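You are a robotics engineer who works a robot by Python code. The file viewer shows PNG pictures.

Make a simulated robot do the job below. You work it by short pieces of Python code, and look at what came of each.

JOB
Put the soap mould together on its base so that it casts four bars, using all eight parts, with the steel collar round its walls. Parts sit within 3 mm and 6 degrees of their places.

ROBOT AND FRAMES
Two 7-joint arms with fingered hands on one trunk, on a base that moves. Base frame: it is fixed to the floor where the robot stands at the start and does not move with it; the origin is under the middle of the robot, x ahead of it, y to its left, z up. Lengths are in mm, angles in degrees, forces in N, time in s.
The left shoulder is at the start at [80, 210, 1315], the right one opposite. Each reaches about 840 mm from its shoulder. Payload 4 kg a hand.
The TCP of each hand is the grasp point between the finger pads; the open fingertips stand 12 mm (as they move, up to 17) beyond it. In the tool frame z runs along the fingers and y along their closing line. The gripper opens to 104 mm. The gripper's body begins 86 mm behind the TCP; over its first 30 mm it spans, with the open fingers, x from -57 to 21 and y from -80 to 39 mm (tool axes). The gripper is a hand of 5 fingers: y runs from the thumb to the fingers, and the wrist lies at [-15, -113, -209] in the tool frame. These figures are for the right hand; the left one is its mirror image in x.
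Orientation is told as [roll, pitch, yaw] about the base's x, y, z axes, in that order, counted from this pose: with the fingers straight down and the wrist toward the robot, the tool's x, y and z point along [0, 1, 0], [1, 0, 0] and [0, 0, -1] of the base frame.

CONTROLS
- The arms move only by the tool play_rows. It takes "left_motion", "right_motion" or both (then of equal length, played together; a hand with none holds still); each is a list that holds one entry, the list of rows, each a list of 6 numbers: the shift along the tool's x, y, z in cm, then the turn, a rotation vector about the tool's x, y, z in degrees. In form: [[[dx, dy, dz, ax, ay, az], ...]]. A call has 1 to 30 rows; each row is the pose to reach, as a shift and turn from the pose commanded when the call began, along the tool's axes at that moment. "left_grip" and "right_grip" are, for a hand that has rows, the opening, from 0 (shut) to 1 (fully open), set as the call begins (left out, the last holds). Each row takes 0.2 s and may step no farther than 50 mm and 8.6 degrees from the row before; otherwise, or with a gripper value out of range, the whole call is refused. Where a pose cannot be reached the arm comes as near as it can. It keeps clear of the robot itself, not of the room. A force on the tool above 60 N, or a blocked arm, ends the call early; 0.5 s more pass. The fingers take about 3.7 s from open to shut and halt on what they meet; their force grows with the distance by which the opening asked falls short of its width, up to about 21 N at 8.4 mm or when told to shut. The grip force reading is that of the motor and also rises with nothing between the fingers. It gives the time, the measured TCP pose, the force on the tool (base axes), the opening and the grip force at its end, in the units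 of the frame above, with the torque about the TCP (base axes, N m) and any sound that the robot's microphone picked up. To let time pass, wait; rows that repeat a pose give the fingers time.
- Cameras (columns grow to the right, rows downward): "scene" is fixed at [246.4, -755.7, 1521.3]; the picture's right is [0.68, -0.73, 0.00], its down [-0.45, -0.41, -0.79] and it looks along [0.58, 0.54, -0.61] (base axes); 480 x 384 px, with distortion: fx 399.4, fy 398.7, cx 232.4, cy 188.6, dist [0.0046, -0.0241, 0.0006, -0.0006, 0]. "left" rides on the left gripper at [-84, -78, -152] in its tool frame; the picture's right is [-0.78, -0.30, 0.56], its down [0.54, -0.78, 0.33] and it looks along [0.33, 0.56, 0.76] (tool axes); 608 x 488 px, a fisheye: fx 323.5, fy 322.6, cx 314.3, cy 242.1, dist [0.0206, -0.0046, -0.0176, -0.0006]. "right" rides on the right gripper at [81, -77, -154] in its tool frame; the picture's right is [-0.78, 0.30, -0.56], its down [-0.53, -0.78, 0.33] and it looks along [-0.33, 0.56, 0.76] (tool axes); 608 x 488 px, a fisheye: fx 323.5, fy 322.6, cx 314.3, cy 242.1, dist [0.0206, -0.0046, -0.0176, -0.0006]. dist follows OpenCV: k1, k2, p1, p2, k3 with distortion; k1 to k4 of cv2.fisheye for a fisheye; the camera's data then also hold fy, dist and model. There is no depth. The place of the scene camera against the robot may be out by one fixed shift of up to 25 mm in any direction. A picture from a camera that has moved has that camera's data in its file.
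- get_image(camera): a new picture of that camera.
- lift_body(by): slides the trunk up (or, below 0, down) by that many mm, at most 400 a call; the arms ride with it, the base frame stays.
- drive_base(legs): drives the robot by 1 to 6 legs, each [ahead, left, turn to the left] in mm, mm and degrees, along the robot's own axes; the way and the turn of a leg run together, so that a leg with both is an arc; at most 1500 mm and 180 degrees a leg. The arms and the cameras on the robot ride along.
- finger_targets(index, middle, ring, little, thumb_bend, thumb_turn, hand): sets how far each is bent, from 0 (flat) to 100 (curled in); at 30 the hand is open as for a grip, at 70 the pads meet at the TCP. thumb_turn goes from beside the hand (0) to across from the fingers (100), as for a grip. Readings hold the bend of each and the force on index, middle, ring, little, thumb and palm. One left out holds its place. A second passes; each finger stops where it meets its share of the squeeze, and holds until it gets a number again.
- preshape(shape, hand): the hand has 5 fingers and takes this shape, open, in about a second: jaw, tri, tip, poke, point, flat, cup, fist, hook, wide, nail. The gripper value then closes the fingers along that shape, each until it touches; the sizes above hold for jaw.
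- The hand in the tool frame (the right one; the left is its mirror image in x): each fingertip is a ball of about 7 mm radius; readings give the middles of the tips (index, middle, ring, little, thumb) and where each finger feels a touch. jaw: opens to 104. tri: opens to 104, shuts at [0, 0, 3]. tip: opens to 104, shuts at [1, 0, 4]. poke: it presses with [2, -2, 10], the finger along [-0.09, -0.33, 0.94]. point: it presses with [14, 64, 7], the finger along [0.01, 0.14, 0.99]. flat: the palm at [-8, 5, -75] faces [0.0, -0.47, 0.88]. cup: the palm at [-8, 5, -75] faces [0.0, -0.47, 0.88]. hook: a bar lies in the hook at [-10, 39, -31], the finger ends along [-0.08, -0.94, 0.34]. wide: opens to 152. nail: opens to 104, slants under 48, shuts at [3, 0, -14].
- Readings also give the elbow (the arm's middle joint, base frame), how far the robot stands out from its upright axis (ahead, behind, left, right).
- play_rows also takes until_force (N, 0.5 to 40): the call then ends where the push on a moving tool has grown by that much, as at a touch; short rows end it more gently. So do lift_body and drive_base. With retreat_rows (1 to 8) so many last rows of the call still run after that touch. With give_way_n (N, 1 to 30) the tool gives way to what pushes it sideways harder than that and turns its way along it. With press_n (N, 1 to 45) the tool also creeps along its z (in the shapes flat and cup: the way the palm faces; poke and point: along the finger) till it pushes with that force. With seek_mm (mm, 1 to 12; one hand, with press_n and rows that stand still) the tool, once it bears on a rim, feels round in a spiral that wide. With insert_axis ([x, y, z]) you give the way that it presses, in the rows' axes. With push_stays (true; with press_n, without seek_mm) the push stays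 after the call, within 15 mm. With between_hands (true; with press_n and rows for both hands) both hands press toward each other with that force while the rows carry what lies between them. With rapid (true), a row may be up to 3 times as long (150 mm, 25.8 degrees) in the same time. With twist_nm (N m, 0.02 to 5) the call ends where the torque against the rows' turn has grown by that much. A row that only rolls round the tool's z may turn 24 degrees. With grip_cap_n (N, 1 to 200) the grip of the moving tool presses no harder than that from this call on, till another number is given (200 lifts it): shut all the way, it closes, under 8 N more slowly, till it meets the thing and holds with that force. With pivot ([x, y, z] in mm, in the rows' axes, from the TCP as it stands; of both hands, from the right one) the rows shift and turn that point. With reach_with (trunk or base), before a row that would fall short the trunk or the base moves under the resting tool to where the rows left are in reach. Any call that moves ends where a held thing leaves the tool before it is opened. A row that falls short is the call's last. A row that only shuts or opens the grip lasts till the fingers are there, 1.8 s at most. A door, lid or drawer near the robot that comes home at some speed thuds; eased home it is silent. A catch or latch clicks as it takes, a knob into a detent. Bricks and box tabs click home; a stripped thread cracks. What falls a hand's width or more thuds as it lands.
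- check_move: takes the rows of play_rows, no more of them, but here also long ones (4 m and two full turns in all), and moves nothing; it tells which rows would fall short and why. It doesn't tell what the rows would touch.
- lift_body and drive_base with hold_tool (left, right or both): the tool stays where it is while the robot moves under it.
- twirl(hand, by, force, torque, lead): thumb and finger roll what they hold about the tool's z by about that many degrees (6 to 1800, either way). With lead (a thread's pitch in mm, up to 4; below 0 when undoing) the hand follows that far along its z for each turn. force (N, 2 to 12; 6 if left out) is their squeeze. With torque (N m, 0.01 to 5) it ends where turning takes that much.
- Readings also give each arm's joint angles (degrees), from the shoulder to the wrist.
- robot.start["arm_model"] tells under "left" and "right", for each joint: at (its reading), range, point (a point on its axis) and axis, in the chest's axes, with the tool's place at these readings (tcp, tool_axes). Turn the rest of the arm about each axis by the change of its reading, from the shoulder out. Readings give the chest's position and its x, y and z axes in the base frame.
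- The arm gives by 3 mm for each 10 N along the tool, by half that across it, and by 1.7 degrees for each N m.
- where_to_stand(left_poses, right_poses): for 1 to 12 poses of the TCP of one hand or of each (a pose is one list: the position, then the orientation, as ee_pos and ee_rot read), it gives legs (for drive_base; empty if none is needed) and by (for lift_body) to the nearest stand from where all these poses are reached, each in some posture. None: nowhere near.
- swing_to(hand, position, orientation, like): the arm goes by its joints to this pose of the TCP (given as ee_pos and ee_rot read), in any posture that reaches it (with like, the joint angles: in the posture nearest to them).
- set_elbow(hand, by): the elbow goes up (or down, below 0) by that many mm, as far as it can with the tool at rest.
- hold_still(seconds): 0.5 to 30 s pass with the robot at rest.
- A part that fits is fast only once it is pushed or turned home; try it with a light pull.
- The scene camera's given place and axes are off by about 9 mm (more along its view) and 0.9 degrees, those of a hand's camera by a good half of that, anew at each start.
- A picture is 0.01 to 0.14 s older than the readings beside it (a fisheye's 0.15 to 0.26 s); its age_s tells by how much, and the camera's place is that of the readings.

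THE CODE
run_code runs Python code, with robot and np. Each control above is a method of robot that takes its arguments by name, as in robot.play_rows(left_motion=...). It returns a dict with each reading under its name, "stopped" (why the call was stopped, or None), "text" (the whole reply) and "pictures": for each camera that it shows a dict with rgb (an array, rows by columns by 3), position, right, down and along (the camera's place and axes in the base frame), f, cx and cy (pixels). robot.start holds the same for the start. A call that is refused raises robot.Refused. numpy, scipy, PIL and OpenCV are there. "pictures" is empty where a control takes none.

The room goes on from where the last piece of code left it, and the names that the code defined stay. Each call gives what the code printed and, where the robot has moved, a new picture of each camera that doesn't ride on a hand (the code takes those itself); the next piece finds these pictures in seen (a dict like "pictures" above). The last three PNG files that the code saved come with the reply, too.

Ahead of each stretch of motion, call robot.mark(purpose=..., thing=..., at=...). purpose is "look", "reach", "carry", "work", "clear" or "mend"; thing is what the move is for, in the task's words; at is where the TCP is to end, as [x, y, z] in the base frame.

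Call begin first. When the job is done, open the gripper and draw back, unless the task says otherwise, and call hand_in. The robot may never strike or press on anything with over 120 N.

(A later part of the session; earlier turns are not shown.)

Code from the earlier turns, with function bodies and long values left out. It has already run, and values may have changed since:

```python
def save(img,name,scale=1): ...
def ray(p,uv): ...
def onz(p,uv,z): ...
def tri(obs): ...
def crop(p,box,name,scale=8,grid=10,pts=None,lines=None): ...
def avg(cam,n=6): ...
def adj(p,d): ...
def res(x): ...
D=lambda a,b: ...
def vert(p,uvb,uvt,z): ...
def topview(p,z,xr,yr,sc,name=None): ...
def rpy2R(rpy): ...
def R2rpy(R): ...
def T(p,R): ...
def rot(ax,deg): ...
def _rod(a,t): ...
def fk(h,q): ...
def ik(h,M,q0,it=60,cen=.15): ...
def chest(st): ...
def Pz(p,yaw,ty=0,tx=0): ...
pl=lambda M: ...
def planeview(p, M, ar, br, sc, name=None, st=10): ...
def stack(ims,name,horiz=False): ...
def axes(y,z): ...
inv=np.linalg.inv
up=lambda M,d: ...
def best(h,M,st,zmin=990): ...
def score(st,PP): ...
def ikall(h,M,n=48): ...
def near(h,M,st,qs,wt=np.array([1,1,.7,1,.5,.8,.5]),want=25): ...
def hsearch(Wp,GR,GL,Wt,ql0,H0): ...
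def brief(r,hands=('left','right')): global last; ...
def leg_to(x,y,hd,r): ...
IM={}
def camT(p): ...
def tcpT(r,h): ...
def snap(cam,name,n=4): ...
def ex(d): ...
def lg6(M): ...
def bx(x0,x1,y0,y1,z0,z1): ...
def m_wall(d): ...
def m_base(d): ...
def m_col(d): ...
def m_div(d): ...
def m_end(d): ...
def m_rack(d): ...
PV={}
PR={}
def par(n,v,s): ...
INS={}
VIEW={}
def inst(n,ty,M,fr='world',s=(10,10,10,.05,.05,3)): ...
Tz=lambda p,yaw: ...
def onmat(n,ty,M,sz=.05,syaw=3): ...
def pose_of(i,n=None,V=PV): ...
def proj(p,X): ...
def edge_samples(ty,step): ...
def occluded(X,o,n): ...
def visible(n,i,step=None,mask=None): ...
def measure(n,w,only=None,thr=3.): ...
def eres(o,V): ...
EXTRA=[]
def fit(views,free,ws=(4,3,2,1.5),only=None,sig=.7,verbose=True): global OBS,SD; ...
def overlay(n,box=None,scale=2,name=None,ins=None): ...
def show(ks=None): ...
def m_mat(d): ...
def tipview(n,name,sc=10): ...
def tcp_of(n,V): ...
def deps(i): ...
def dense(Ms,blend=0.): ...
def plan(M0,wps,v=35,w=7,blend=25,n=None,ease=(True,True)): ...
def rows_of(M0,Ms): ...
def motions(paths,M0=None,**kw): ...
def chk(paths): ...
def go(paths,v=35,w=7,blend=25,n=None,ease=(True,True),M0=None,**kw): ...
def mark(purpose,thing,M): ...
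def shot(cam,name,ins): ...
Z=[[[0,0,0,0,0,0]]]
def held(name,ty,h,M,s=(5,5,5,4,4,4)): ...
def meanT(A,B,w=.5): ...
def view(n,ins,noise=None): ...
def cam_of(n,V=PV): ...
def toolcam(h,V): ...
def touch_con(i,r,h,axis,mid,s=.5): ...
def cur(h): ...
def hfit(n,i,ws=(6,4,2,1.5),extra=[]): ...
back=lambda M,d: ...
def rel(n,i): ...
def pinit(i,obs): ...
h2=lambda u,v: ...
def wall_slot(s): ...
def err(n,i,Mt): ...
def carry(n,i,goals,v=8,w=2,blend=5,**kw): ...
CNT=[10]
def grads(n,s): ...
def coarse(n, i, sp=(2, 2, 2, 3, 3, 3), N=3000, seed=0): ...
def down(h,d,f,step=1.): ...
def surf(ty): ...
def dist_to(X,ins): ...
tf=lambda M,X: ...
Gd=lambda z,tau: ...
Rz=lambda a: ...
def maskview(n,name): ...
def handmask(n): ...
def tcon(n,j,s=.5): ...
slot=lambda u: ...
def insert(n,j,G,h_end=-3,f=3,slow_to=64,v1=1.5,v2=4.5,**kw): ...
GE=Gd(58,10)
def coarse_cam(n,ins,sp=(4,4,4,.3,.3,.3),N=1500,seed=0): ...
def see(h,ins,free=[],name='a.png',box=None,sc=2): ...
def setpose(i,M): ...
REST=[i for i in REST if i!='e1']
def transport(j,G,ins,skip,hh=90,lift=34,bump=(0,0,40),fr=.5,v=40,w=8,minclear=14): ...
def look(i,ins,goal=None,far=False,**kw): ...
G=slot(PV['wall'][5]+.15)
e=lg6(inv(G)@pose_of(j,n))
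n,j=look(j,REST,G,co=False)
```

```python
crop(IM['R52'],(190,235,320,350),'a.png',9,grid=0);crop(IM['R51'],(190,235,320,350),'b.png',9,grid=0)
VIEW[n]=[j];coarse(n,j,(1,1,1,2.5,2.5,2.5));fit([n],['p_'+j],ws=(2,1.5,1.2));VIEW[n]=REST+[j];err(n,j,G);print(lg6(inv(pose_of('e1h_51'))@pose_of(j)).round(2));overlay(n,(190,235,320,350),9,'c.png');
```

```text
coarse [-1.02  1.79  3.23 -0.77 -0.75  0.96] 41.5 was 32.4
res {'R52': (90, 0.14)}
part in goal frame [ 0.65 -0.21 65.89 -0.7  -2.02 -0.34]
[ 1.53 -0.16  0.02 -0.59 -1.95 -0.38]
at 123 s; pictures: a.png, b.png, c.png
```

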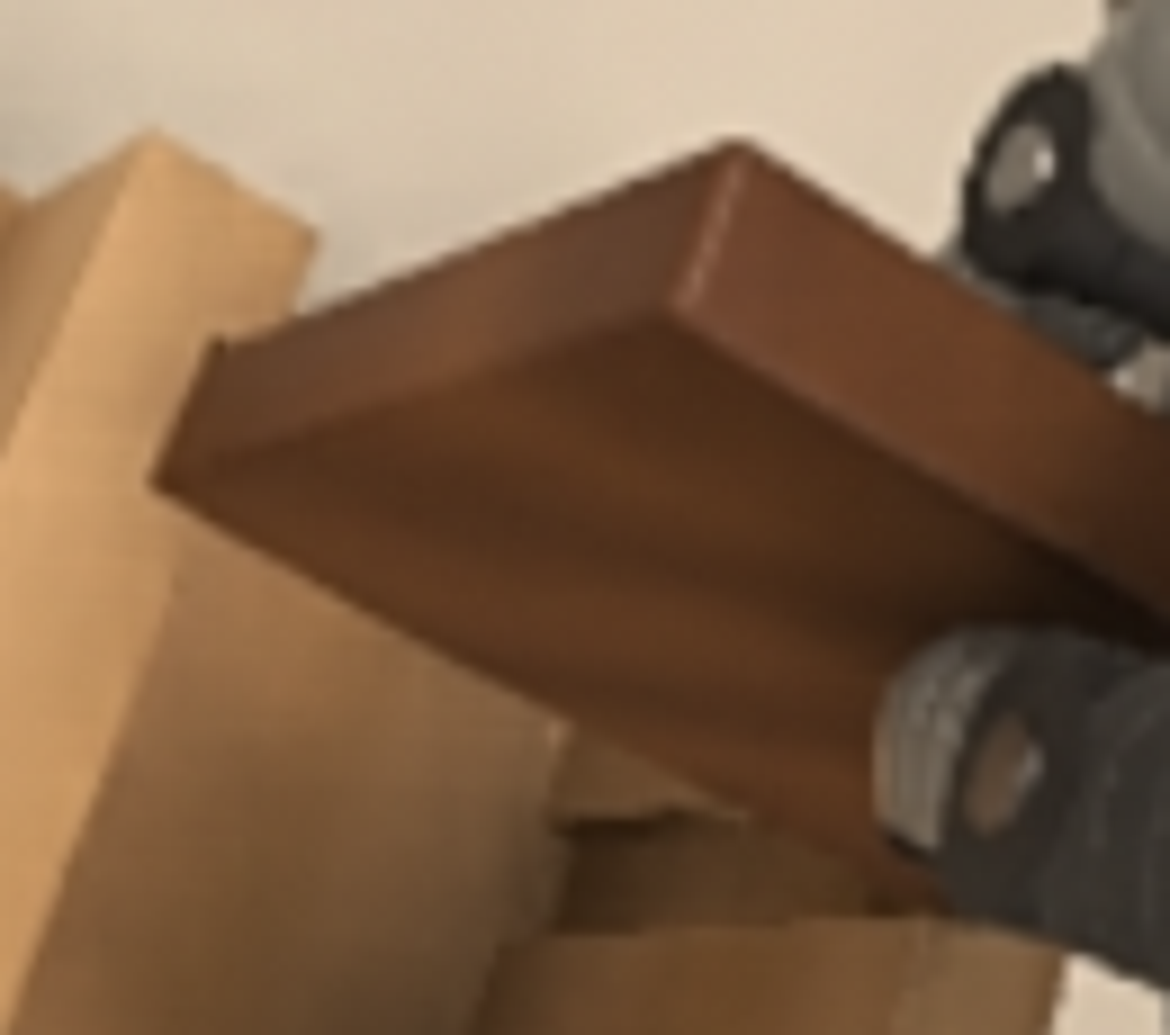

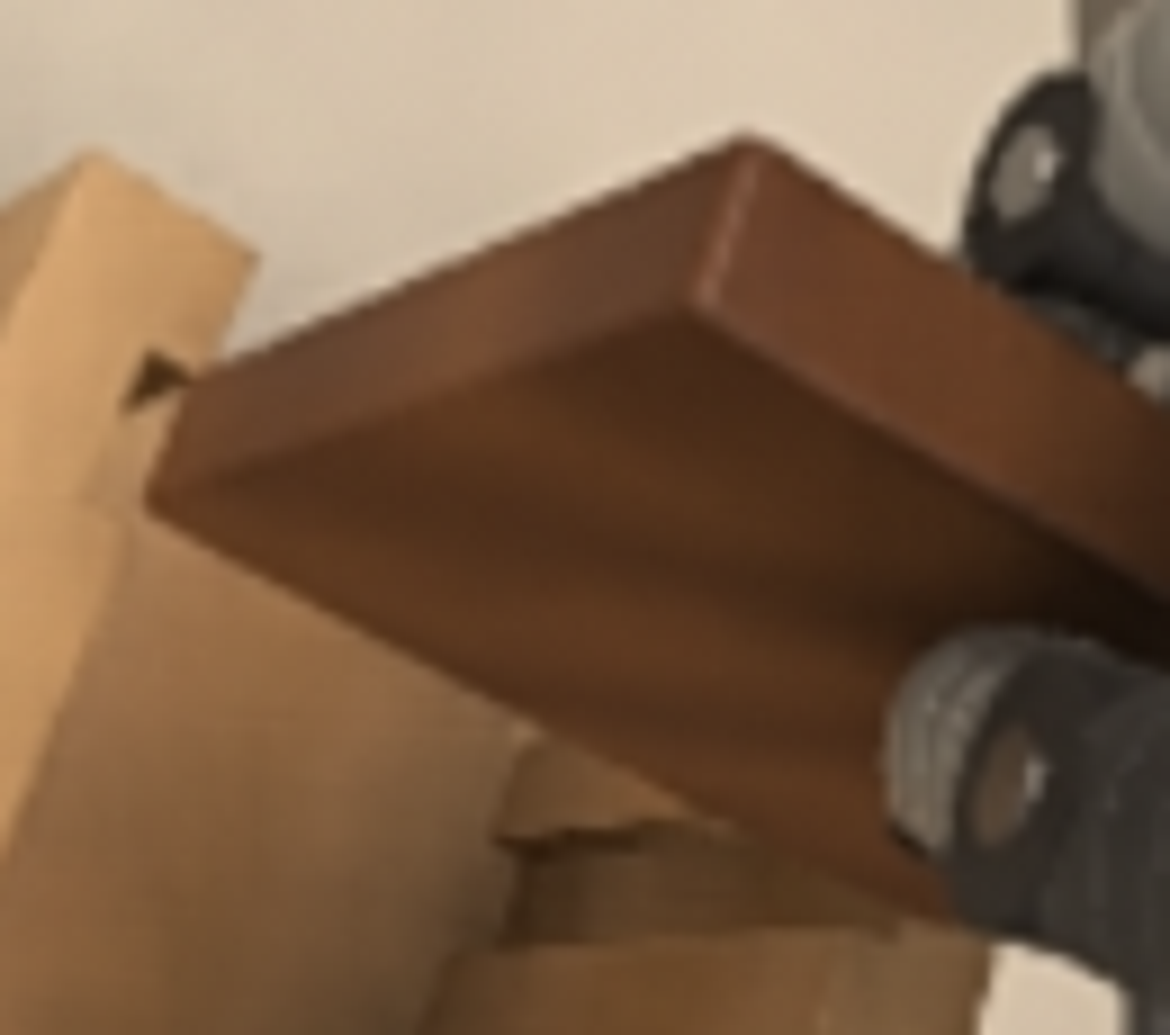

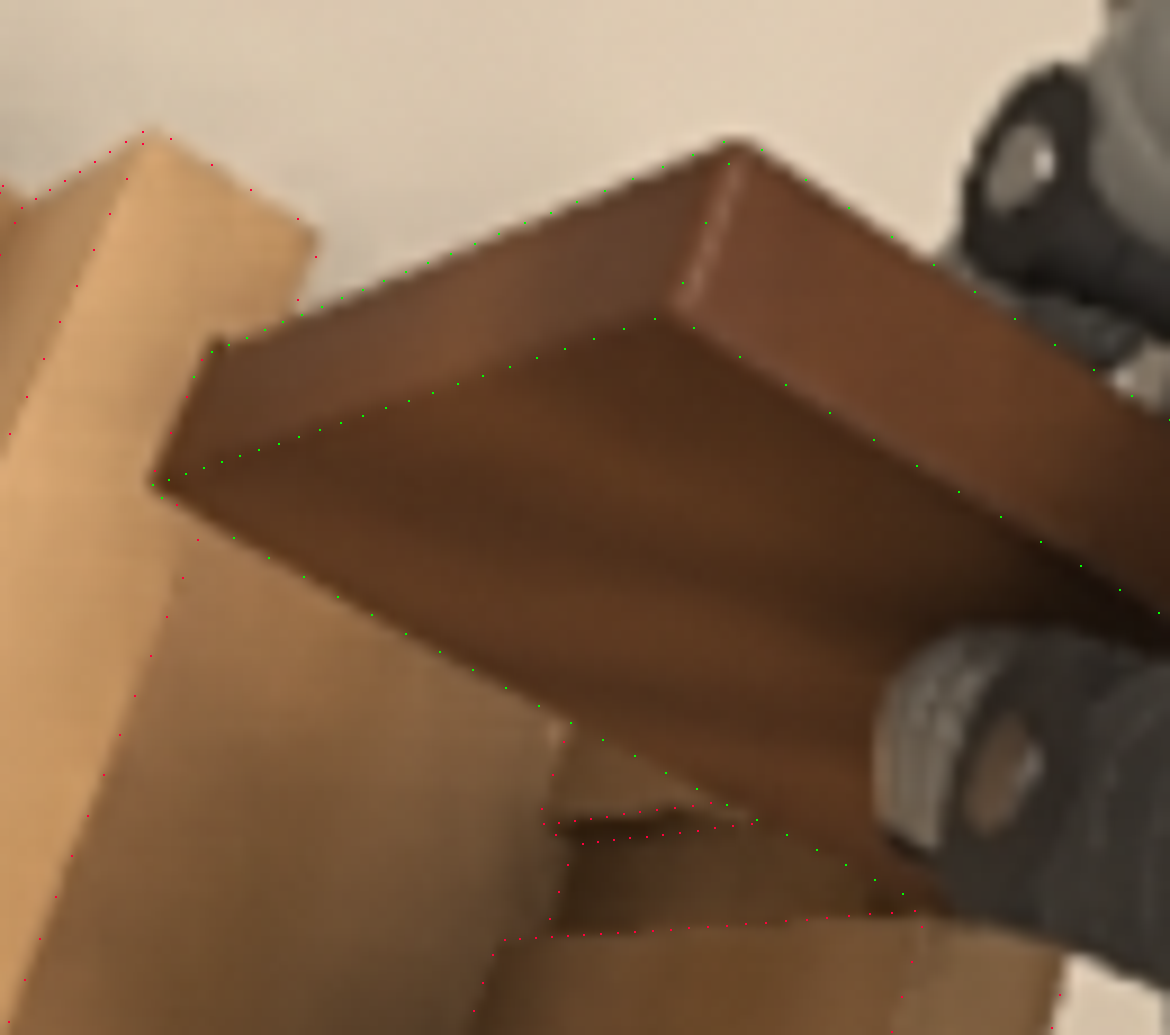

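```python
r=insert(n,j,G,f=4,slow_to=62)
n,j=look(j,REST,G,co=False)
```

```text
rows 21 [-0.03  0.14  0.04  1.99  0.56 -0.63]
t 127.7 stopped: None | base [252.8, -38.4, 29.7] chest [255.5, -38.2, 1316.1]
  right [986.9, 150.8, 941.1] [-8.3, 1.0, 63.4] F [0.1, -0.5, 1.8] Tq [-0.05, -0.03, -0.02] w 4.6 gf 9.1 [5.1, 3.6, 0.0, 0.0, 9.2, 0.0]
    q [11.6, 62.6, -34.3, 26.4, 44.9, -50.8, -39.2] elb [673.4, -112.1, 1161.8]
   right_touch [[10.8, 3.0, 5.3], [-9.9, 3.6, 2.9], None, None, [0.0, -7.3, 2.4]]
   right joints allow a turn about the tool's z of [80.0, -10.0]
cam coarse [-0.1   0.06  0.62 -0.03  0.17 -0.21] 149.2 was 144.7
res {'R53': (488, 0.19)}
R53 e1h_53 n [-0.27 -0.24 -0.08  0.12  0.17  0.11] slip [ 0.73 -0.02 -0.21 -0.11 -0.79  0.14] sd [1.45 2.05 0.69 1.39 1.27 0.84]
part in goal frame [ 0.88 -0.69 -1.75 -0.17 -0.61  0.04]
[[9.6, 7.8, 3.3], [-8.5, 10.0, 3.0], [-25.1, -3.9, -65.4], [-37.8, -5.5, -70.1], [-0.2, -14.3, 3.4]]
at 128 s; pictures: scene, b.png
```

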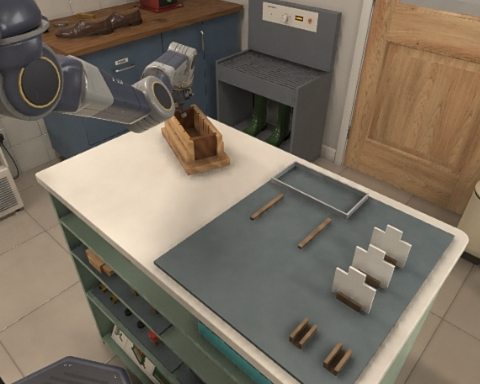

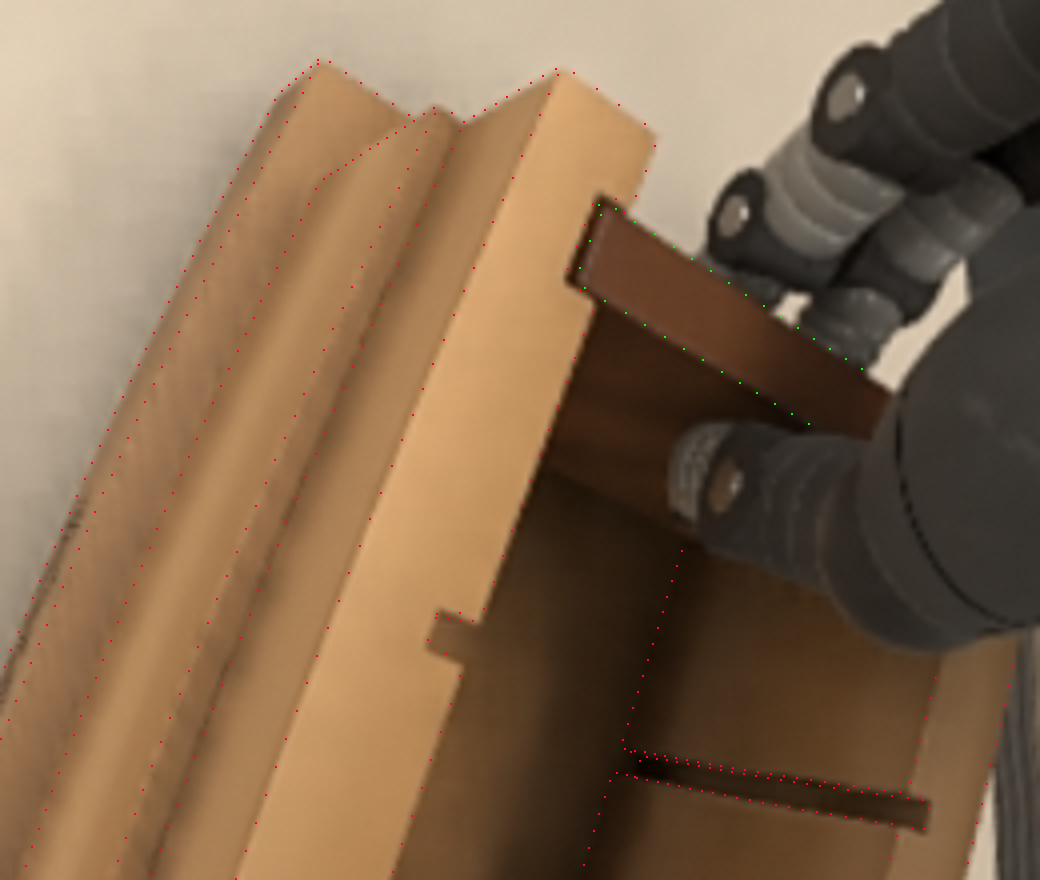

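```python
inst('eL','end',Tz([0,PV['wall'][5],0],90),'base',(.7,.7,.2,.1,1,.7));REST=REST+['eL'];PR['p_eR'][1][2]=.2
PV['end'][1]=69.7;PR['end'][1][1]=.15
GD=Gd(81,10)
def upright(M): 
    yaw=np.degrees(np.arctan2(M[1,0],M[0,0]));p=(M@[0,0,78,1])[:3];return Tz(p-[0,0,78],yaw)
def release_and_reach(thing,nxt,Gq,op=.25,op2=.27,hh=42,lift=45):
    MR=cur('right');mid=meanT(up(MR,lift),up(Gq,hh));mid[:3,3]+=[0,0,12]
    paths={'right':[up(MR,lift),mid,up(Gq,hh)]}
    c=robot.check_move(right_motion=rows_of(MR,paths['right']+[Gq]))['text'];assert c.startswith('every'),c
    mark('clear',thing,up(MR,lift))
    r=robot.play_rows(right_motion=Z,right_grip=op);brief(r,['right'])
    mark('reach',nxt,Gq)
    return go(paths,v=42,w=8,blend=12,right_grip=op2)
r=release_and_reach('second end wall','first divider',upright(pose_of('d1'))@GD,op=.27)
n=see('right',REST,['p_d1','p_d2','p_d3'])
```

```text
t 129.4 stopped: None | base [252.7, -38.4, 29.7] chest [255.7, -37.9, 1316.0]
  right [987.8, 152.7, 940.4] [-8.2, 1.1, 63.4] F [0.5, 0.1, 0.6] Tq [0.02, 0.02, -0.01] w 28.3 gf 0.1 [0.0, 0.1, 0.0, 0.0, 0.1, 0.0]
    q [11.5, 62.7, -34.2, 26.0, 45.0, -50.7, -39.4] elb [674.5, -111.7, 1160.9]
   left_mean force [0.11, 0.01, 0.01]
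   right_mean force [0.13, 0.05, 0.54]
   right joints allow a turn about the tool's z of [80.0, -10.0]
rows 21
t 134.7 stopped: None | base [252.7, -38.4, 29.7] chest [253.2, -40.9, 1316.5]
  right [754.8, -579.0, 991.2] [-9.9, -0.1, -0.1] F [0.1, 0.2, -0.1] Tq [0.02, -0.01, 0.0] w 28.3 gf 0.0 [0.1, 0.0, 0.0, 0.1, 0.1, 0.1]
    q [92.2, 36.7, -3.0, 76.7, 28.7, -85.2, -57.9] elb [500.2, -329.5, 1063.8]
   right joints allow a turn about the tool's z of [200.0, -100.0]
  off right [ 0.19  0.23  2.13 -0.12  0.06 -0.11]
cam coarse [-1.18 -0.59  0.3   0.05 -0.08 -0.03] 275.6 was 220.0
res {'R54': (870, 0.14)}
n_R54 [ 1.49  0.99 -0.47  0.06  0.01 -0.03] sd 
p_d1 [ 758.4 -578.3  870.6] [-0.03 -2.21 -0.42] sd [0.28 0.2  0.1  0.05 0.19 0.24]
p_d2 [ 834.1 -578.4  870.6] [-0.04 -2.76 -0.12] sd [0.61 0.28 0.1  0.05 0.34 0.7 ]
p_d3 [ 907.1 -578.6  870.6] [-0.03 -1.71 -0.45] sd [1.45 0.46 0.1  0.05 0.97 0.79]
at 135 s; pictures: scene, a.png
```

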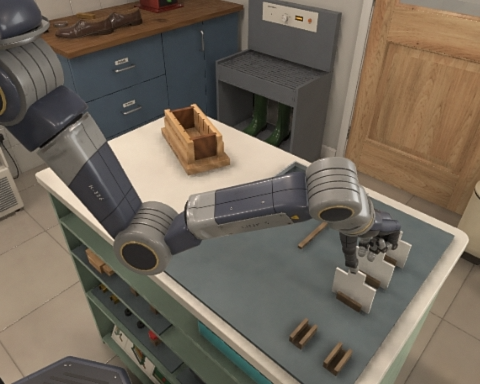

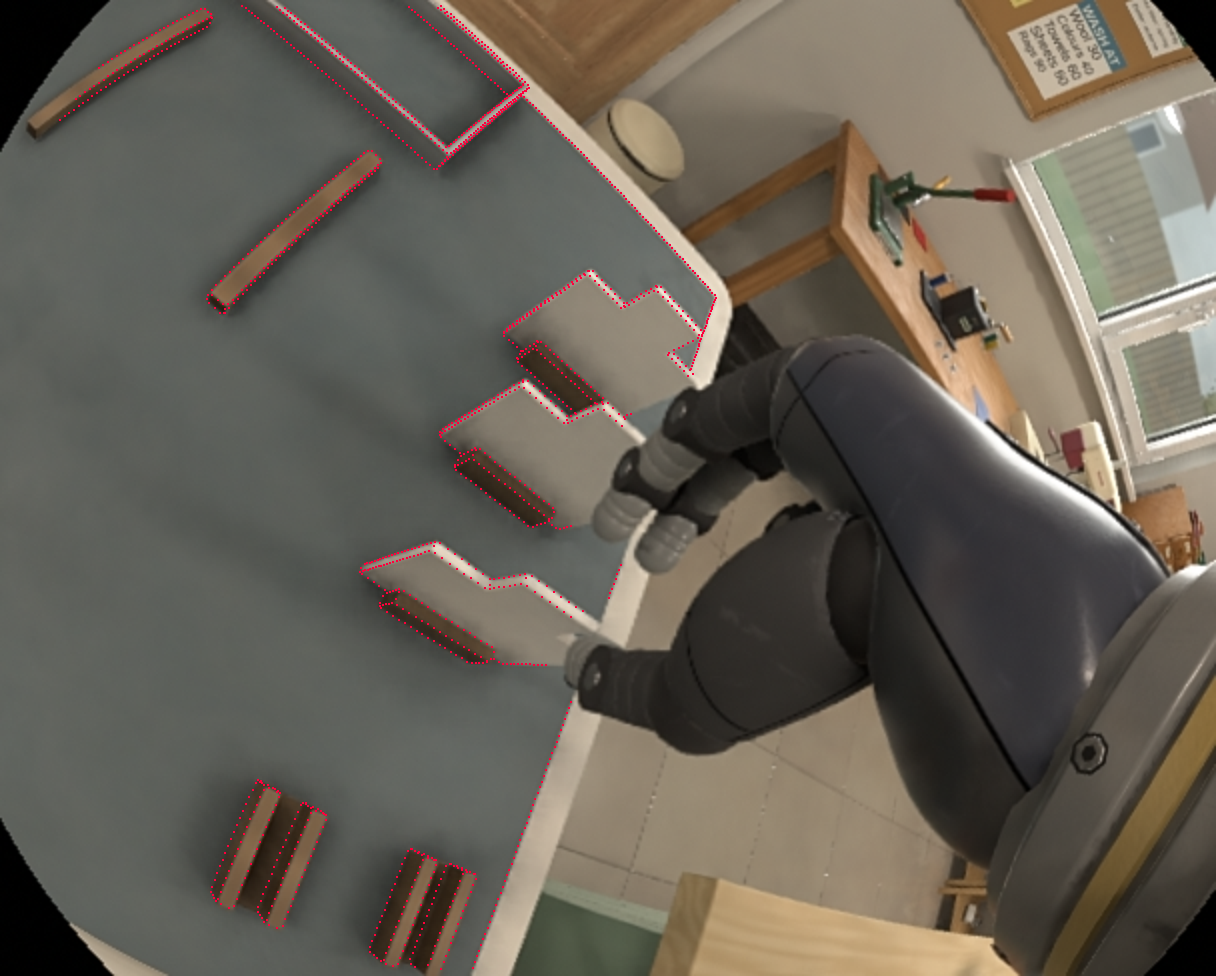

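```python
VD=['R54','R48','R1','R2','R3','R5','R6','L6','L9','L1','S0']
fit(VD,['n_R54','n_R48','div','rackd']+['p_'+k for k in('d1','d2','d3','rd1','rd2','rd3','e1','e2','re1','re2','col')],ws=(2,1.5,1.2));show(['div','rackd','p_d1','p_rd1','p_d2','p_rd2','p_d3','p_rd3'])
def pick_div(n,d):
    global REST
    Mt=upright(pose_of(d));Mt[0,3]+=2.2
    dd=inv(tcp_of(n,PV))@Mt@GD;print(lg6(dd).round(2));tg=cur('right')@dd
    r=go({'right':[tg]},v=12)
    r=robot.play_rows(right_motion=Z,right_grip=0.0,grip_cap_n=8);brief(r,['right'])
    REST=[i for i in REST if i!=d];held(d+'h','div','right',T([0,-1.2,0],np.eye(3))@inv(GD))
    return look(d+'h',REST)
n,j=pick_div(n,'d1')
```

```text
res {'R54': (882, 0.16), 'R48': (635, 0.14), 'R1': (1194, 0.14), 'R2': (1191, 0.15), 'R3': (906, 0.15), 'R5': (966, 0.14), 'R6': (1067, 0.14), 'L6': (1242, 0.15), 'L9': (1264, 0.15), 'L1': (849, 0.12), 'S0': (1171, 0.11)}
div [78.31 71.11  3.8  31.32 21.99] sd 
rackd [ 5.27  6.38 49.34 16.66] sd 
p_d1 [ 757.8 -578.1  871.1] [-0.03 -2.03 -0.25] sd [0.15 0.17 0.15 0.05 0.11 0.12]
p_rd1 [ 757.7 -577.6  871.1] [-0.03 -0.   -0.23] sd [0.1  0.24 0.15 0.05 0.05 0.1 ]
p_d2 [ 832.8 -578.3  871.1] [-0.04 -2.18 -0.18] sd [0.2  0.17 0.15 0.05 0.15 0.13]
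p_rd2 [ 832.3 -577.9  871.1] [-0.03  0.   -0.23] sd [0.13 0.24 0.15 0.05 0.05 0.09]
p_d3 [ 907.2 -578.3  871.1] [-0.04 -1.99 -0.07] sd [0.34 0.23 0.16 0.05 0.27 0.28]
p_rd3 [ 906.8 -577.9  871.1] [-0.03  0.   -0.23] sd [0.2  0.39 0.15 0.05 0.05 0.1 ]
[ 6.37  2.56 38.93  0.2  -0.06  0.22]
rows 5
t 136.0 stopped: None | base [252.7, -38.4, 29.7] chest [253.1, -40.9, 1316.5]
  right [756.1, -578.9, 951.7] [-9.8, 0.1, -0.4] F [0.2, -0.1, 0.0] Tq [-0.02, -0.02, -0.01] w 28.3 gf 0.0 [0.0, 0.0, 0.0, 0.0, 0.0, 0.0]
    q [91.7, 33.9, -2.7, 73.0, 28.5, -79.4, -60.5] elb [496.3, -314.7, 1056.3]
   right joints allow a turn about the tool's z of [190.0, -90.0]
  off right [ 0.65 -1.33 -0.32 -0.04  0.22  0.09]
t 137.9 stopped: None | base [252.7, -38.4, 29.7] chest [253.2, -40.9, 1316.5]
  right [756.2, -579.0, 951.9] [-9.9, 0.1, -0.4] F [0.8, -0.2, 0.2] Tq [-0.02, -0.03, 0.0] w 0.0 gf 7.9 [3.2, 4.0, 0.0, 0.0, 7.1, 0.0]
    q [91.7, 33.9, -2.7, 73.1, 28.5, -79.4, -60.5] elb [496.3, -314.7, 1056.3]
   left_mean force [-0.03, 0.1, -0.01]
   right_mean force [0.08, -0.01, -0.22]
   right_touch [[8.9, 0.0, 4.3], [-7.6, 0.1, 3.7], None, None, [-0.5, -4.4, 3.0]]
   right joints allow a turn about the tool's z of [190.0, -90.0]
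coarse [-1.43 -0.09  1.81 -3.09 -0.95  0.54] 47.9 was 27.2
cam coarse [-0.35  0.2   0.34  0.09  0.05 -0.11] 214.9 was 209.9
res {'R55': (817, 0.17)}
R55 d1h_55 n [ 2.02  0.78 -0.52 -0.01  0.04  0.01] slip [ 3.5  -2.07  0.4  -0.87 -3.19  0.09] sd [0.28 0.36 0.62 0.3  0.2  0.26]
[[9.5, 5.1, 3.5], [-7.7, 4.7, 3.6], [-25.4, -6.1, -60.9], [-35.8, -6.4, -66.9], [0.6, -10.3, 3.5]]
at 138 s; pictures: scene, b.png
```

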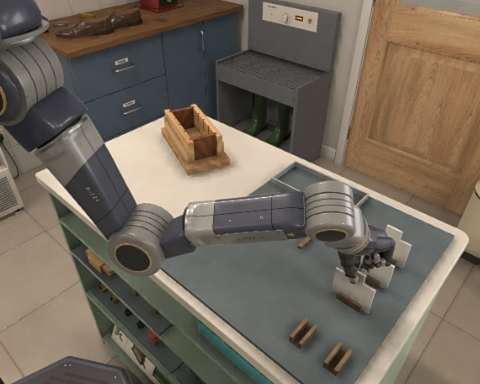

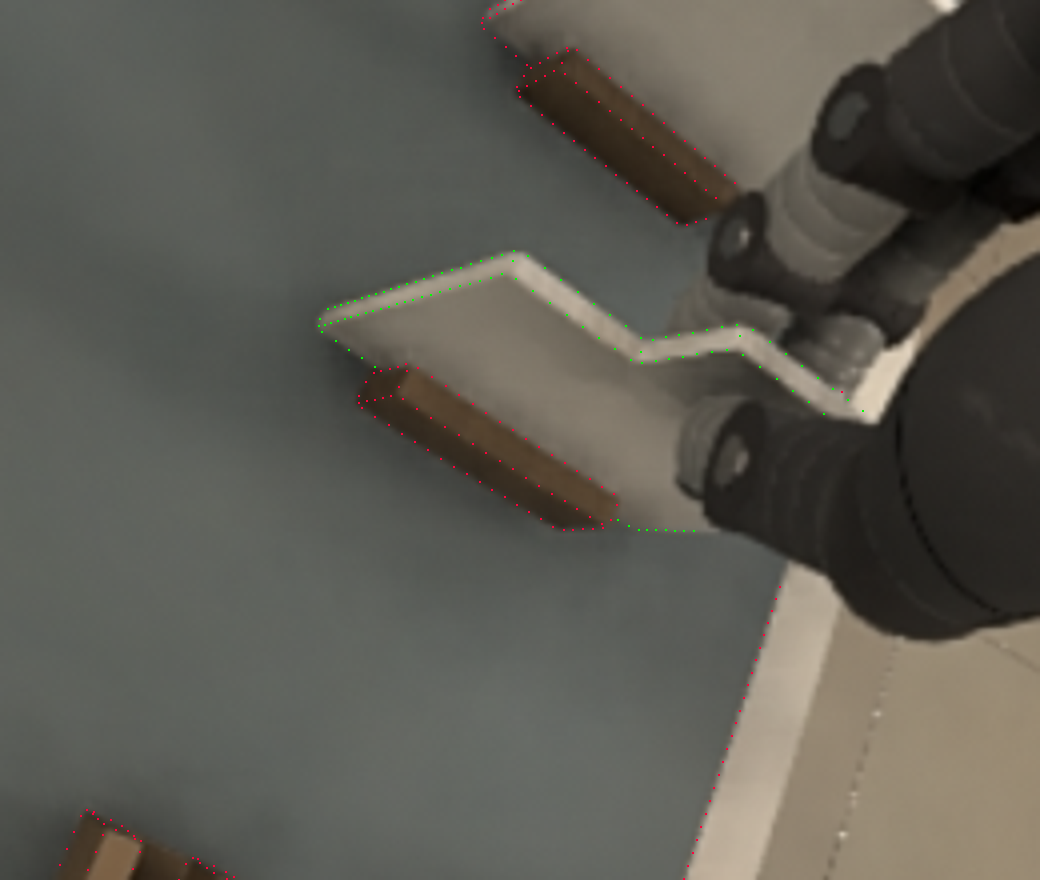

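```python
G=slot(PV['wall'][7]+.15);mark('carry','first divider',G@GD)
r=transport(j,G,REST,['mat','rd1'],hh=90,bump=(-10,0,40))
n,j=look(j,REST,G,far=True,box=(100,200,400,460),sp=(1,1,1,3,3,3))
```

```text
[62, 62, 61, 51, 39, 53, 64, 72, 81, 87, 96, 104, 115, 113, 78, 45, 25, 22, 22, 21, 21, 20]
22 every row is in reach
t 143.4 stopped: None | base [252.7, -38.4, 29.7] chest [254.4, -39.1, 1314.7]
  right [966.5, 104.7, 1052.9] [-9.1, 3.1, 66.7] F [-0.5, 0.3, 0.5] Tq [0.0, 0.04, 0.01] w 0.0 gf 7.9 [3.6, 4.0, 0.1, 0.1, 7.4, 0.0]
    q [19.5, 61.6, -28.3, 52.0, 37.8, -75.4, -35.8] elb [679.5, -146.8, 1158.0]
   right_touch [[9.1, 0.4, 3.2], [-8.7, -0.7, 3.9], None, None, [1.2, -4.7, 3.1]]
   right joints allow a turn about the tool's z of [120.0, -40.0]
coarse [0.02 0.52 1.73 5.19 1.46 2.92] 59.1 was 23.7
cam coarse [ 0.55  0.76 -0.93  0.   -0.18 -0.11] 249.6 was 235.3
res {'R56': (921, 0.19)}
R56 d1h_56 n [-0.1  -0.76  1.04  0.02  0.04  0.01] slip [-6.61  2.33  0.18  1.1   4.67 -3.7 ] sd [0.22 0.29 0.52 0.22 0.13 0.21]
part in goal frame [-8.98  1.27 86.2   1.11  4.61 -3.98]
[[9.5, 5.1, 3.5], [-8.1, 3.6, 4.5], [-24.7, -4.6, -65.4], [-36.8, -6.9, -71.1], [1.7, -11.1, 3.9]]
at 143 s; pictures: scene, b.png
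```

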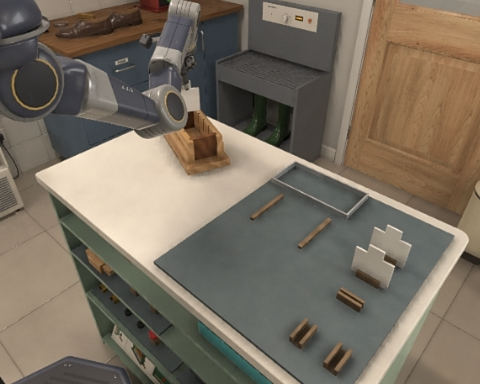

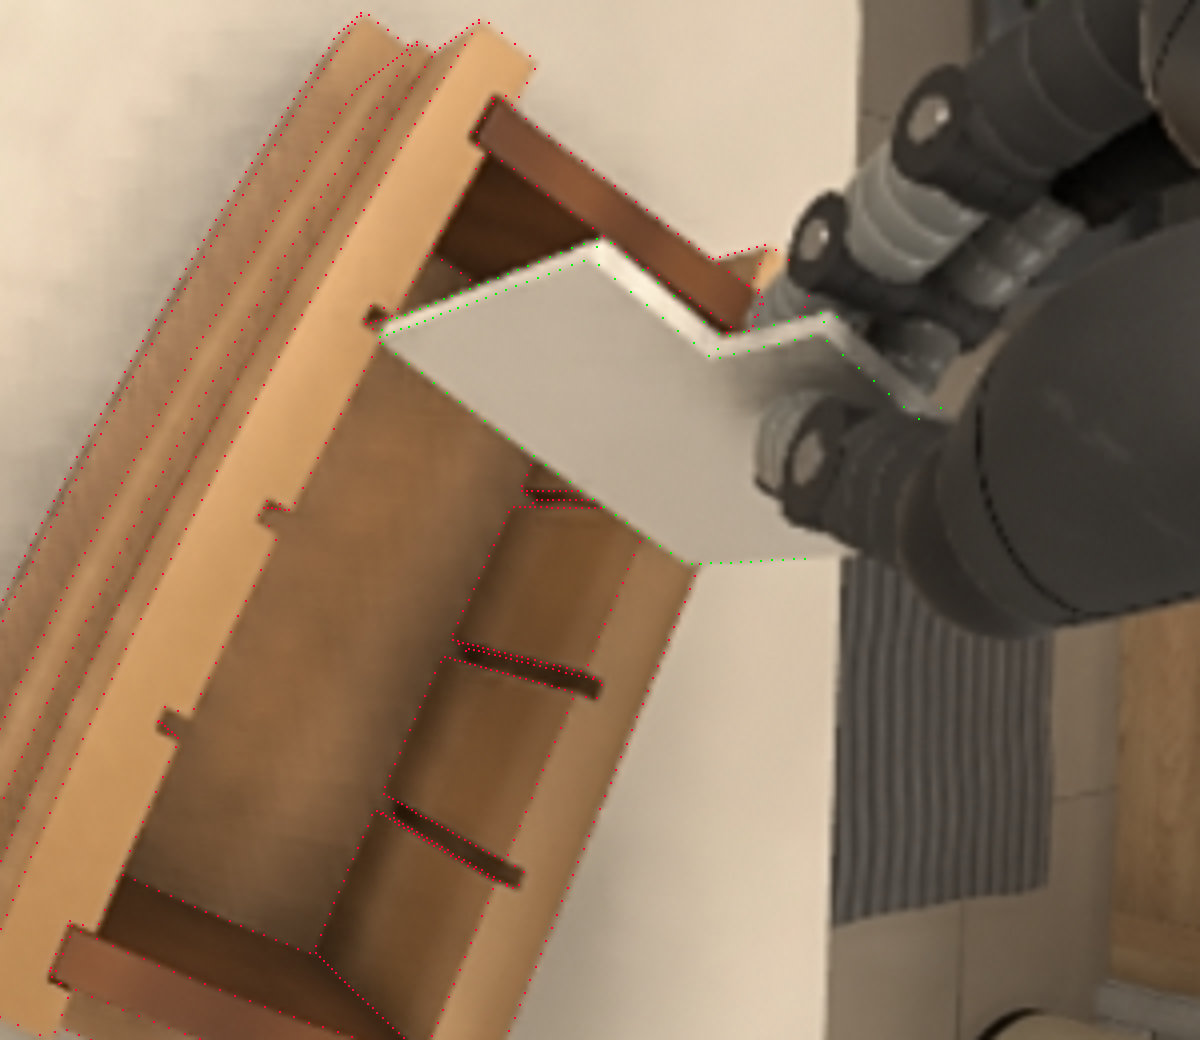

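```python
fit([n],['n_'+n,'p_'+j,'p_wf','p_wn','p_eL','p_eR'],ws=(1.5,1.2));print(PV['p_wf'].round(2),PV['p_wn'].round(2))
def slotG(u):   # between the measured grooves of both long walls
    a=(pose_of('wn')@[u,60,0,1])[:3];b=(pose_of('wf')@[-u,60,0,1])[:3];d=a-b;c=(a+b)/2
    return Tz([c[0],c[1],pose_of('base')[2,3]],np.degrees(np.arctan2(d[1],d[0]))-90)
G=slotG(PV['wall'][7]);print(lg6(inv(slot(PV['wall'][7]))@G).round(2));err(n,j,G)
r=carry(n,j,[up(G,72.5)],v=6)
n,j=look(j,REST,G,box=(160,230,340,370),sc=6)
```

```text
res {'R56': (908, 0.15)}
[-0.15 -0.   -0.22  0.15 -0.08 -0.01] [ 0.02  0.   -0.02  0.06 -0.04 -0.01]
[ 0.08  0.03 -0.01 -0.01  0.01  0.09]
part in goal frame [-8.91  1.34 86.38  1.09  4.56 -4.1 ]
rows 5 [ 0.27  0.32  1.3  -5.15 -1.27 -3.26]
t 145.0 stopped: None | base [252.7, -38.4, 29.7] chest [254.3, -39.2, 1314.7]
  right [965.6, 105.5, 1041.6] [-10.1, -1.1, 70.7] F [0.6, 0.3, -0.8] Tq [-0.01, 0.0, -0.02] w 0.0 gf 8.1 [3.5, 3.9, 0.1, 0.0, 7.4, 0.1]
    q [21.0, 57.9, -27.1, 54.6, 40.9, -72.1, -42.1] elb [666.8, -152.9, 1139.9]
   right_touch [[9.0, -0.5, 4.0], [-8.8, -0.3, 3.9], None, None, [1.2, -4.5, 3.3]]
   right joints allow a turn about the tool's z of [130.0, -40.0]
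coarse [-0.13  0.18  0.63 -0.07 -0.18  0.03] 63.8 was 63.5
cam coarse [ 0.61 -1.01  0.92  0.03 -0.05 -0.01] 242.3 was 204.1
res {'R57': (1082, 0.15)}
R57 d1h_57 n [-0.48  0.31 -0.09 -0.02  0.03 -0.  ] slip [-0.22  0.03  0.11 -0.06  0.11 -0.07] sd [0.22 0.31 0.52 0.22 0.13 0.22]
part in goal frame [-1.36  1.02 75.36  0.24  0.42 -0.08]
[[9.5, 5.1, 3.5], [-8.1, 3.6, 4.5], [-24.7, -4.6, -65.4], [-36.8, -6.9, -71.1], [1.7, -11.1, 3.9]]
at 145 s; pictures: scene, b.png
```

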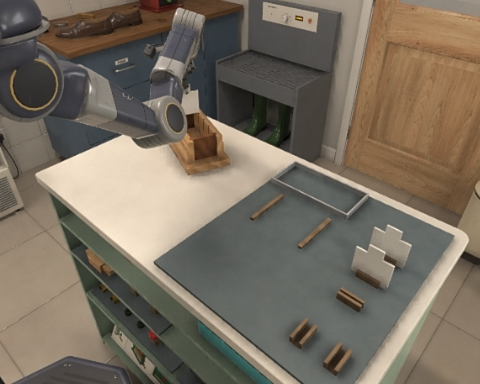

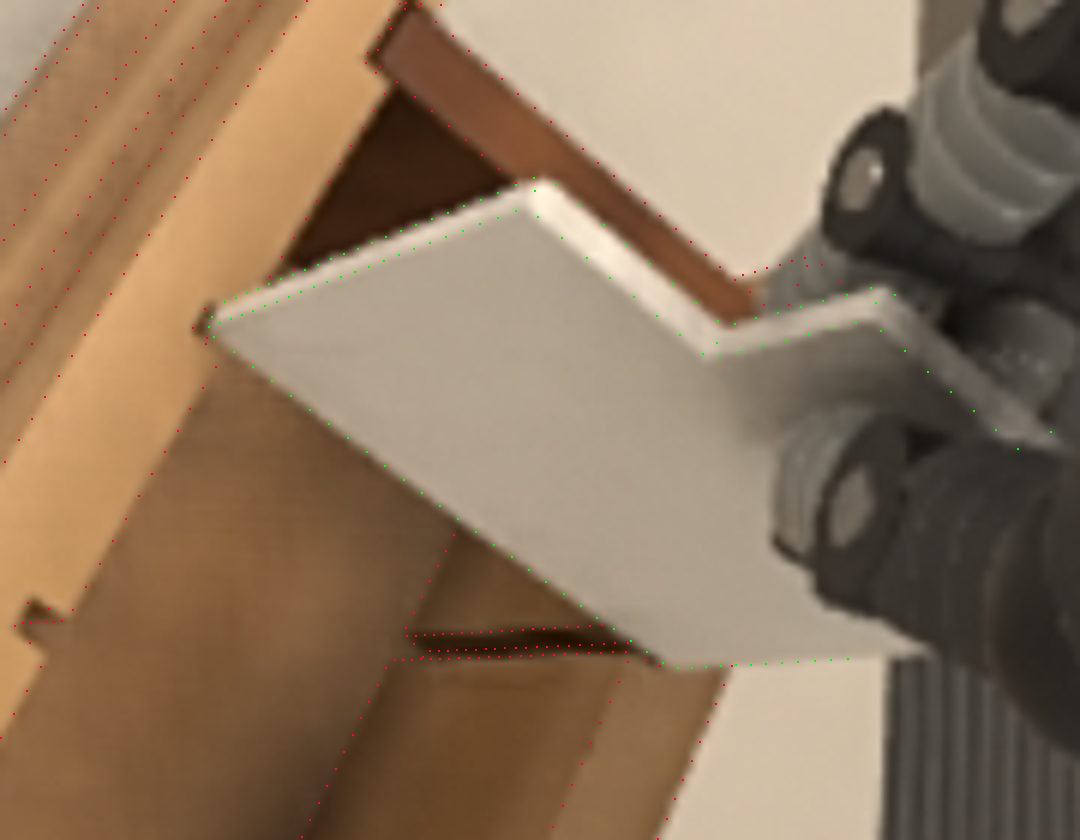

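```python
BX=dict(box=(160,230,340,370),sc=6)
r=carry(n,j,[up(G,71.5)],v=3)
n,j=look(j,REST,G,name='a.png',**BX)
e=lg6(inv(G)@pose_of(j,n))
if np.abs(e[:2]).max()<1.2 and np.abs(e[3:]).max()<1.2:
    r=insert(n,j,G,h_end=-3.5,f=3)
    n,j=look(j,REST,G,**BX)
```

```text
rows 3 [-0.    0.07  0.39 -0.41 -0.27 -0.01]
t 145.9 stopped: None | base [252.7, -38.4, 29.7] chest [254.4, -39.2, 1314.7]
  right [966.5, 106.3, 1040.5] [-10.2, -1.5, 70.6] F [0.1, 0.1, -0.5] Tq [-0.03, 0.01, 0.01] w 0.0 gf 8.0 [3.6, 3.9, 0.1, 0.1, 7.4, 0.0]
    q [21.0, 57.6, -27.0, 54.4, 41.0, -71.4, -42.6] elb [669.7, -155.0, 1138.5]
   right_touch [[8.9, 0.0, 3.9], [-7.9, -1.0, 3.8], None, None, [1.3, -4.4, 3.0]]
   right joints allow a turn about the tool's z of [130.0, -40.0]
coarse [-0.16  0.23  0.61 -0.09 -0.14  0.03] 63.0 was 62.7
cam coarse [-0.48  1.3  -2.02  0.11 -0.01 -0.06] 238.0 was 188.7
res {'R58': (1122, 0.16)}
R58 d1h_58 n [ 0.16 -0.69  2.05 -0.01  0.01 -0.01] slip [-0.08  0.03  0.07 -0.02  0.03 -0.  ] sd [0.22 0.31 0.51 0.22 0.13 0.22]
part in goal frame [-0.58 -0.22 72.47  0.09  0.04 -0.13]
[[9.5, 5.1, 3.5], [-8.1, 3.6, 4.5], [-24.7, -4.6, -65.4], [-36.8, -6.9, -71.1], [1.7, -11.1, 3.9]]
rows 24 [ 0.04  0.05  0.03 -0.06 -0.09 -0.12]
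t 150.3 stopped: stopped in row 19 (right hand): the force on the tool changed by as much as was asked; the commanded pose now lies on the row's line, as far along as the tool got | base [252.7, -38.4, 29.7] chest [254.2, -39.5, 1314.7]
  right [967.5, 107.9, 981.2] [-10.6, -1.7, 71.0] F [-1.2, -1.6, 0.0] Tq [0.02, -0.02, 0.01] w 0.3 gf 8.2 [2.8, 4.2, 0.0, 0.0, 8.4, 0.0]
    q [20.3, 53.1, -27.0, 50.2, 40.8, -64.0, -47.2] elb [651.7, -154.1, 1124.2]
   right_touch [[8.7, 0.1, 4.0], [-7.7, -0.7, 2.5], None, None, [0.8, -3.6, 3.1]]
   right joints allow a turn about the tool's z of [130.0, -40.0]
   stopped in row 19 (right hand) the force on the tool changed by as much as was asked; the commanded pose now lies on the row's line, as far along as the tool got
coarse [-0.34  0.66  0.61  0.17 -1.2   0.49] 34.7 was 32.2
cam coarse [-0.02  0.16  1.   -0.09 -0.06 -0.12] 207.2 was 200.4
res {'R59': (837, 0.16)}
R59 d1h_59 n [ 0.28 -0.86  0.92  0.02  0.11  0.01] slip [ 0.37 -0.8  -0.01 -0.46  0.02 -0.55] sd [0.28 1.28 0.57 0.87 0.19 0.65]
part in goal frame [ 0.68 -1.16 14.19 -0.66 -0.05 -0.28]
[[8.7, 5.4, 4.3], [-8.1, 3.6, 4.5], [-24.7, -4.6, -65.4], [-36.8, -6.9, -71.1], [0.4, -8.8, 2.7]]
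at 150 s; pictures: scene, a.png, b.png
```

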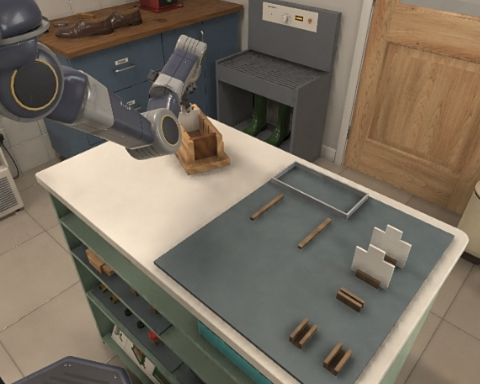

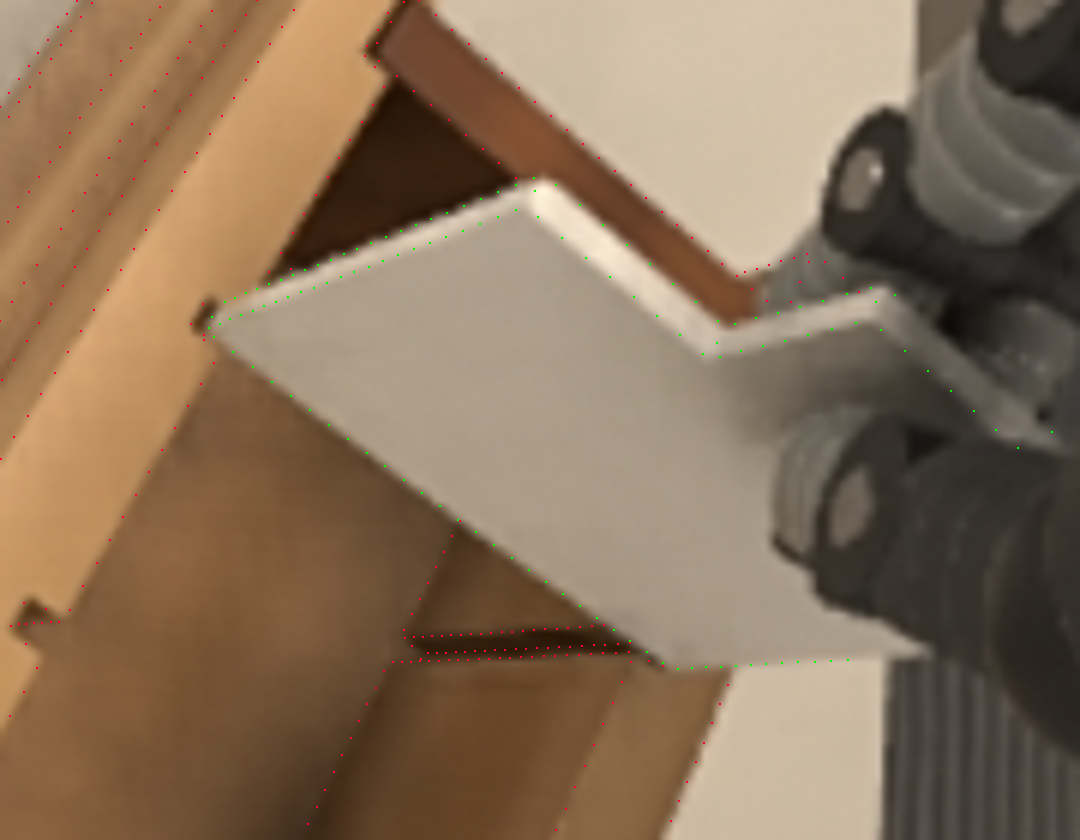

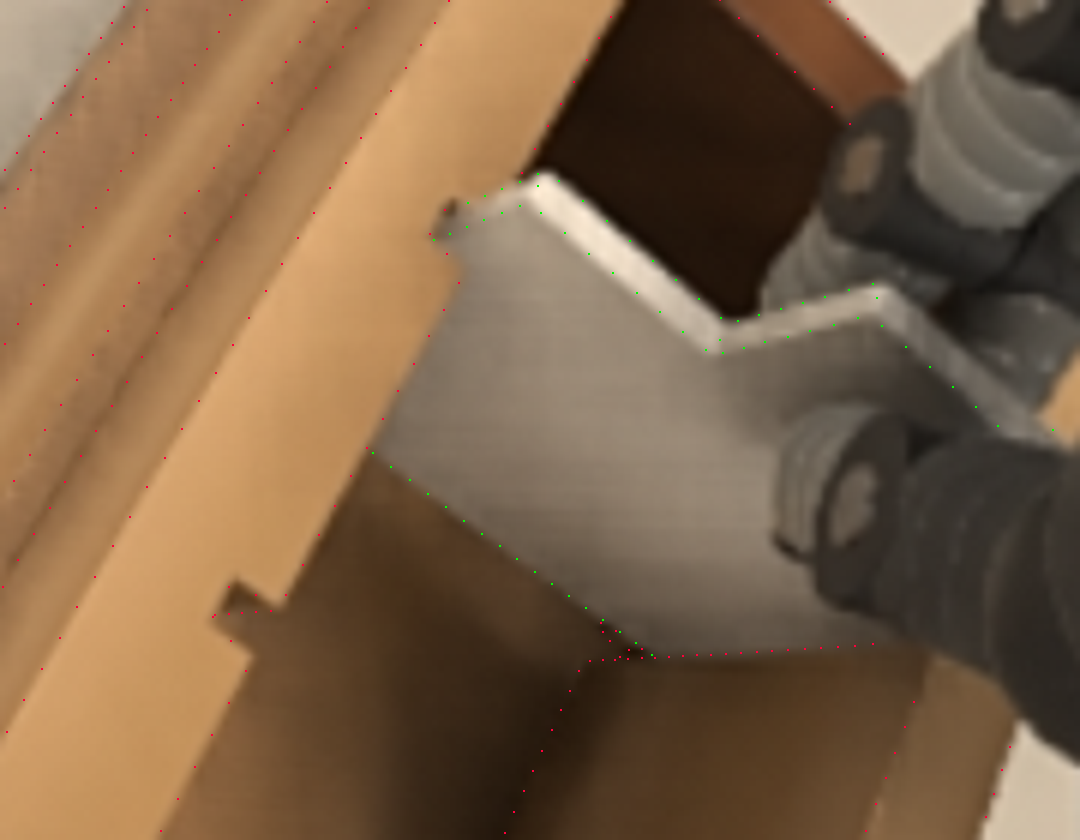

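```python
def finish(n,j,G,f=5,over=3):
    M=cur('right');h0=(inv(G)@pose_of(j,n))[2,3];Fh=np.array(last['right_wrist_force'])*[1,1,0];sh=np.clip(Fh*.45,-1,1)
    hs=[h0]
    while hs[-1]>-over: hs.append(max(-over,hs[-1]-(4 if hs[-1]>9 else 2)))
    r=robot.play_rows(right_motion=rows_of(M,[T(M[:3,3]+sh+[0,0,x-h0],M[:3,:3]) for x in hs[1:]]),until_force=f);brief(r,['right']);return r
mark('work','first divider',G@GD)
r=finish(n,j,G)
n,j=look(j,REST,G,co=False,**BX)
```

```text
t 151.9 stopped: None | base [252.7, -38.4, 29.7] chest [254.1, -39.5, 1314.7]
  right [965.3, 107.7, 966.0] [-10.6, -1.8, 71.0] F [-0.6, -0.5, 0.1] Tq [0.02, 0.03, -0.01] w 0.0 gf 8.0 [3.5, 3.3, 0.0, 0.1, 8.0, 0.1]
    q [20.1, 52.1, -26.8, 48.7, 40.9, -61.9, -48.5] elb [649.2, -152.2, 1116.4]
   right_touch [[9.2, 1.3, 3.6], [-8.3, -0.7, 3.9], None, None, [0.5, -4.3, 3.1]]
   right joints allow a turn about the tool's z of [130.0, -30.0]
cam coarse [ 1.92 -0.19  1.4  -0.03  0.07 -0.06] 197.7 was 99.4
res {'R60': (791, 0.18)}
R60 d1h_60 n [-1.54 -0.61 -0.62  0.03  0.1  -0.03] slip [ 0.06  0.87 -0.02  0.7  -0.05  0.37] sd [0.27 1.6  0.53 1.04 0.19 0.66]
part in goal frame [ 0.53 -0.2   0.31  0.06 -0.16  0.04]
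[[9.4, 5.6, 5.2], [-8.8, 5.4, 4.0], [-24.7, -4.6, -65.4], [-36.8, -6.9, -71.1], [0.0, -9.5, 3.2]]
at 152 s; pictures: scene, b.png
```

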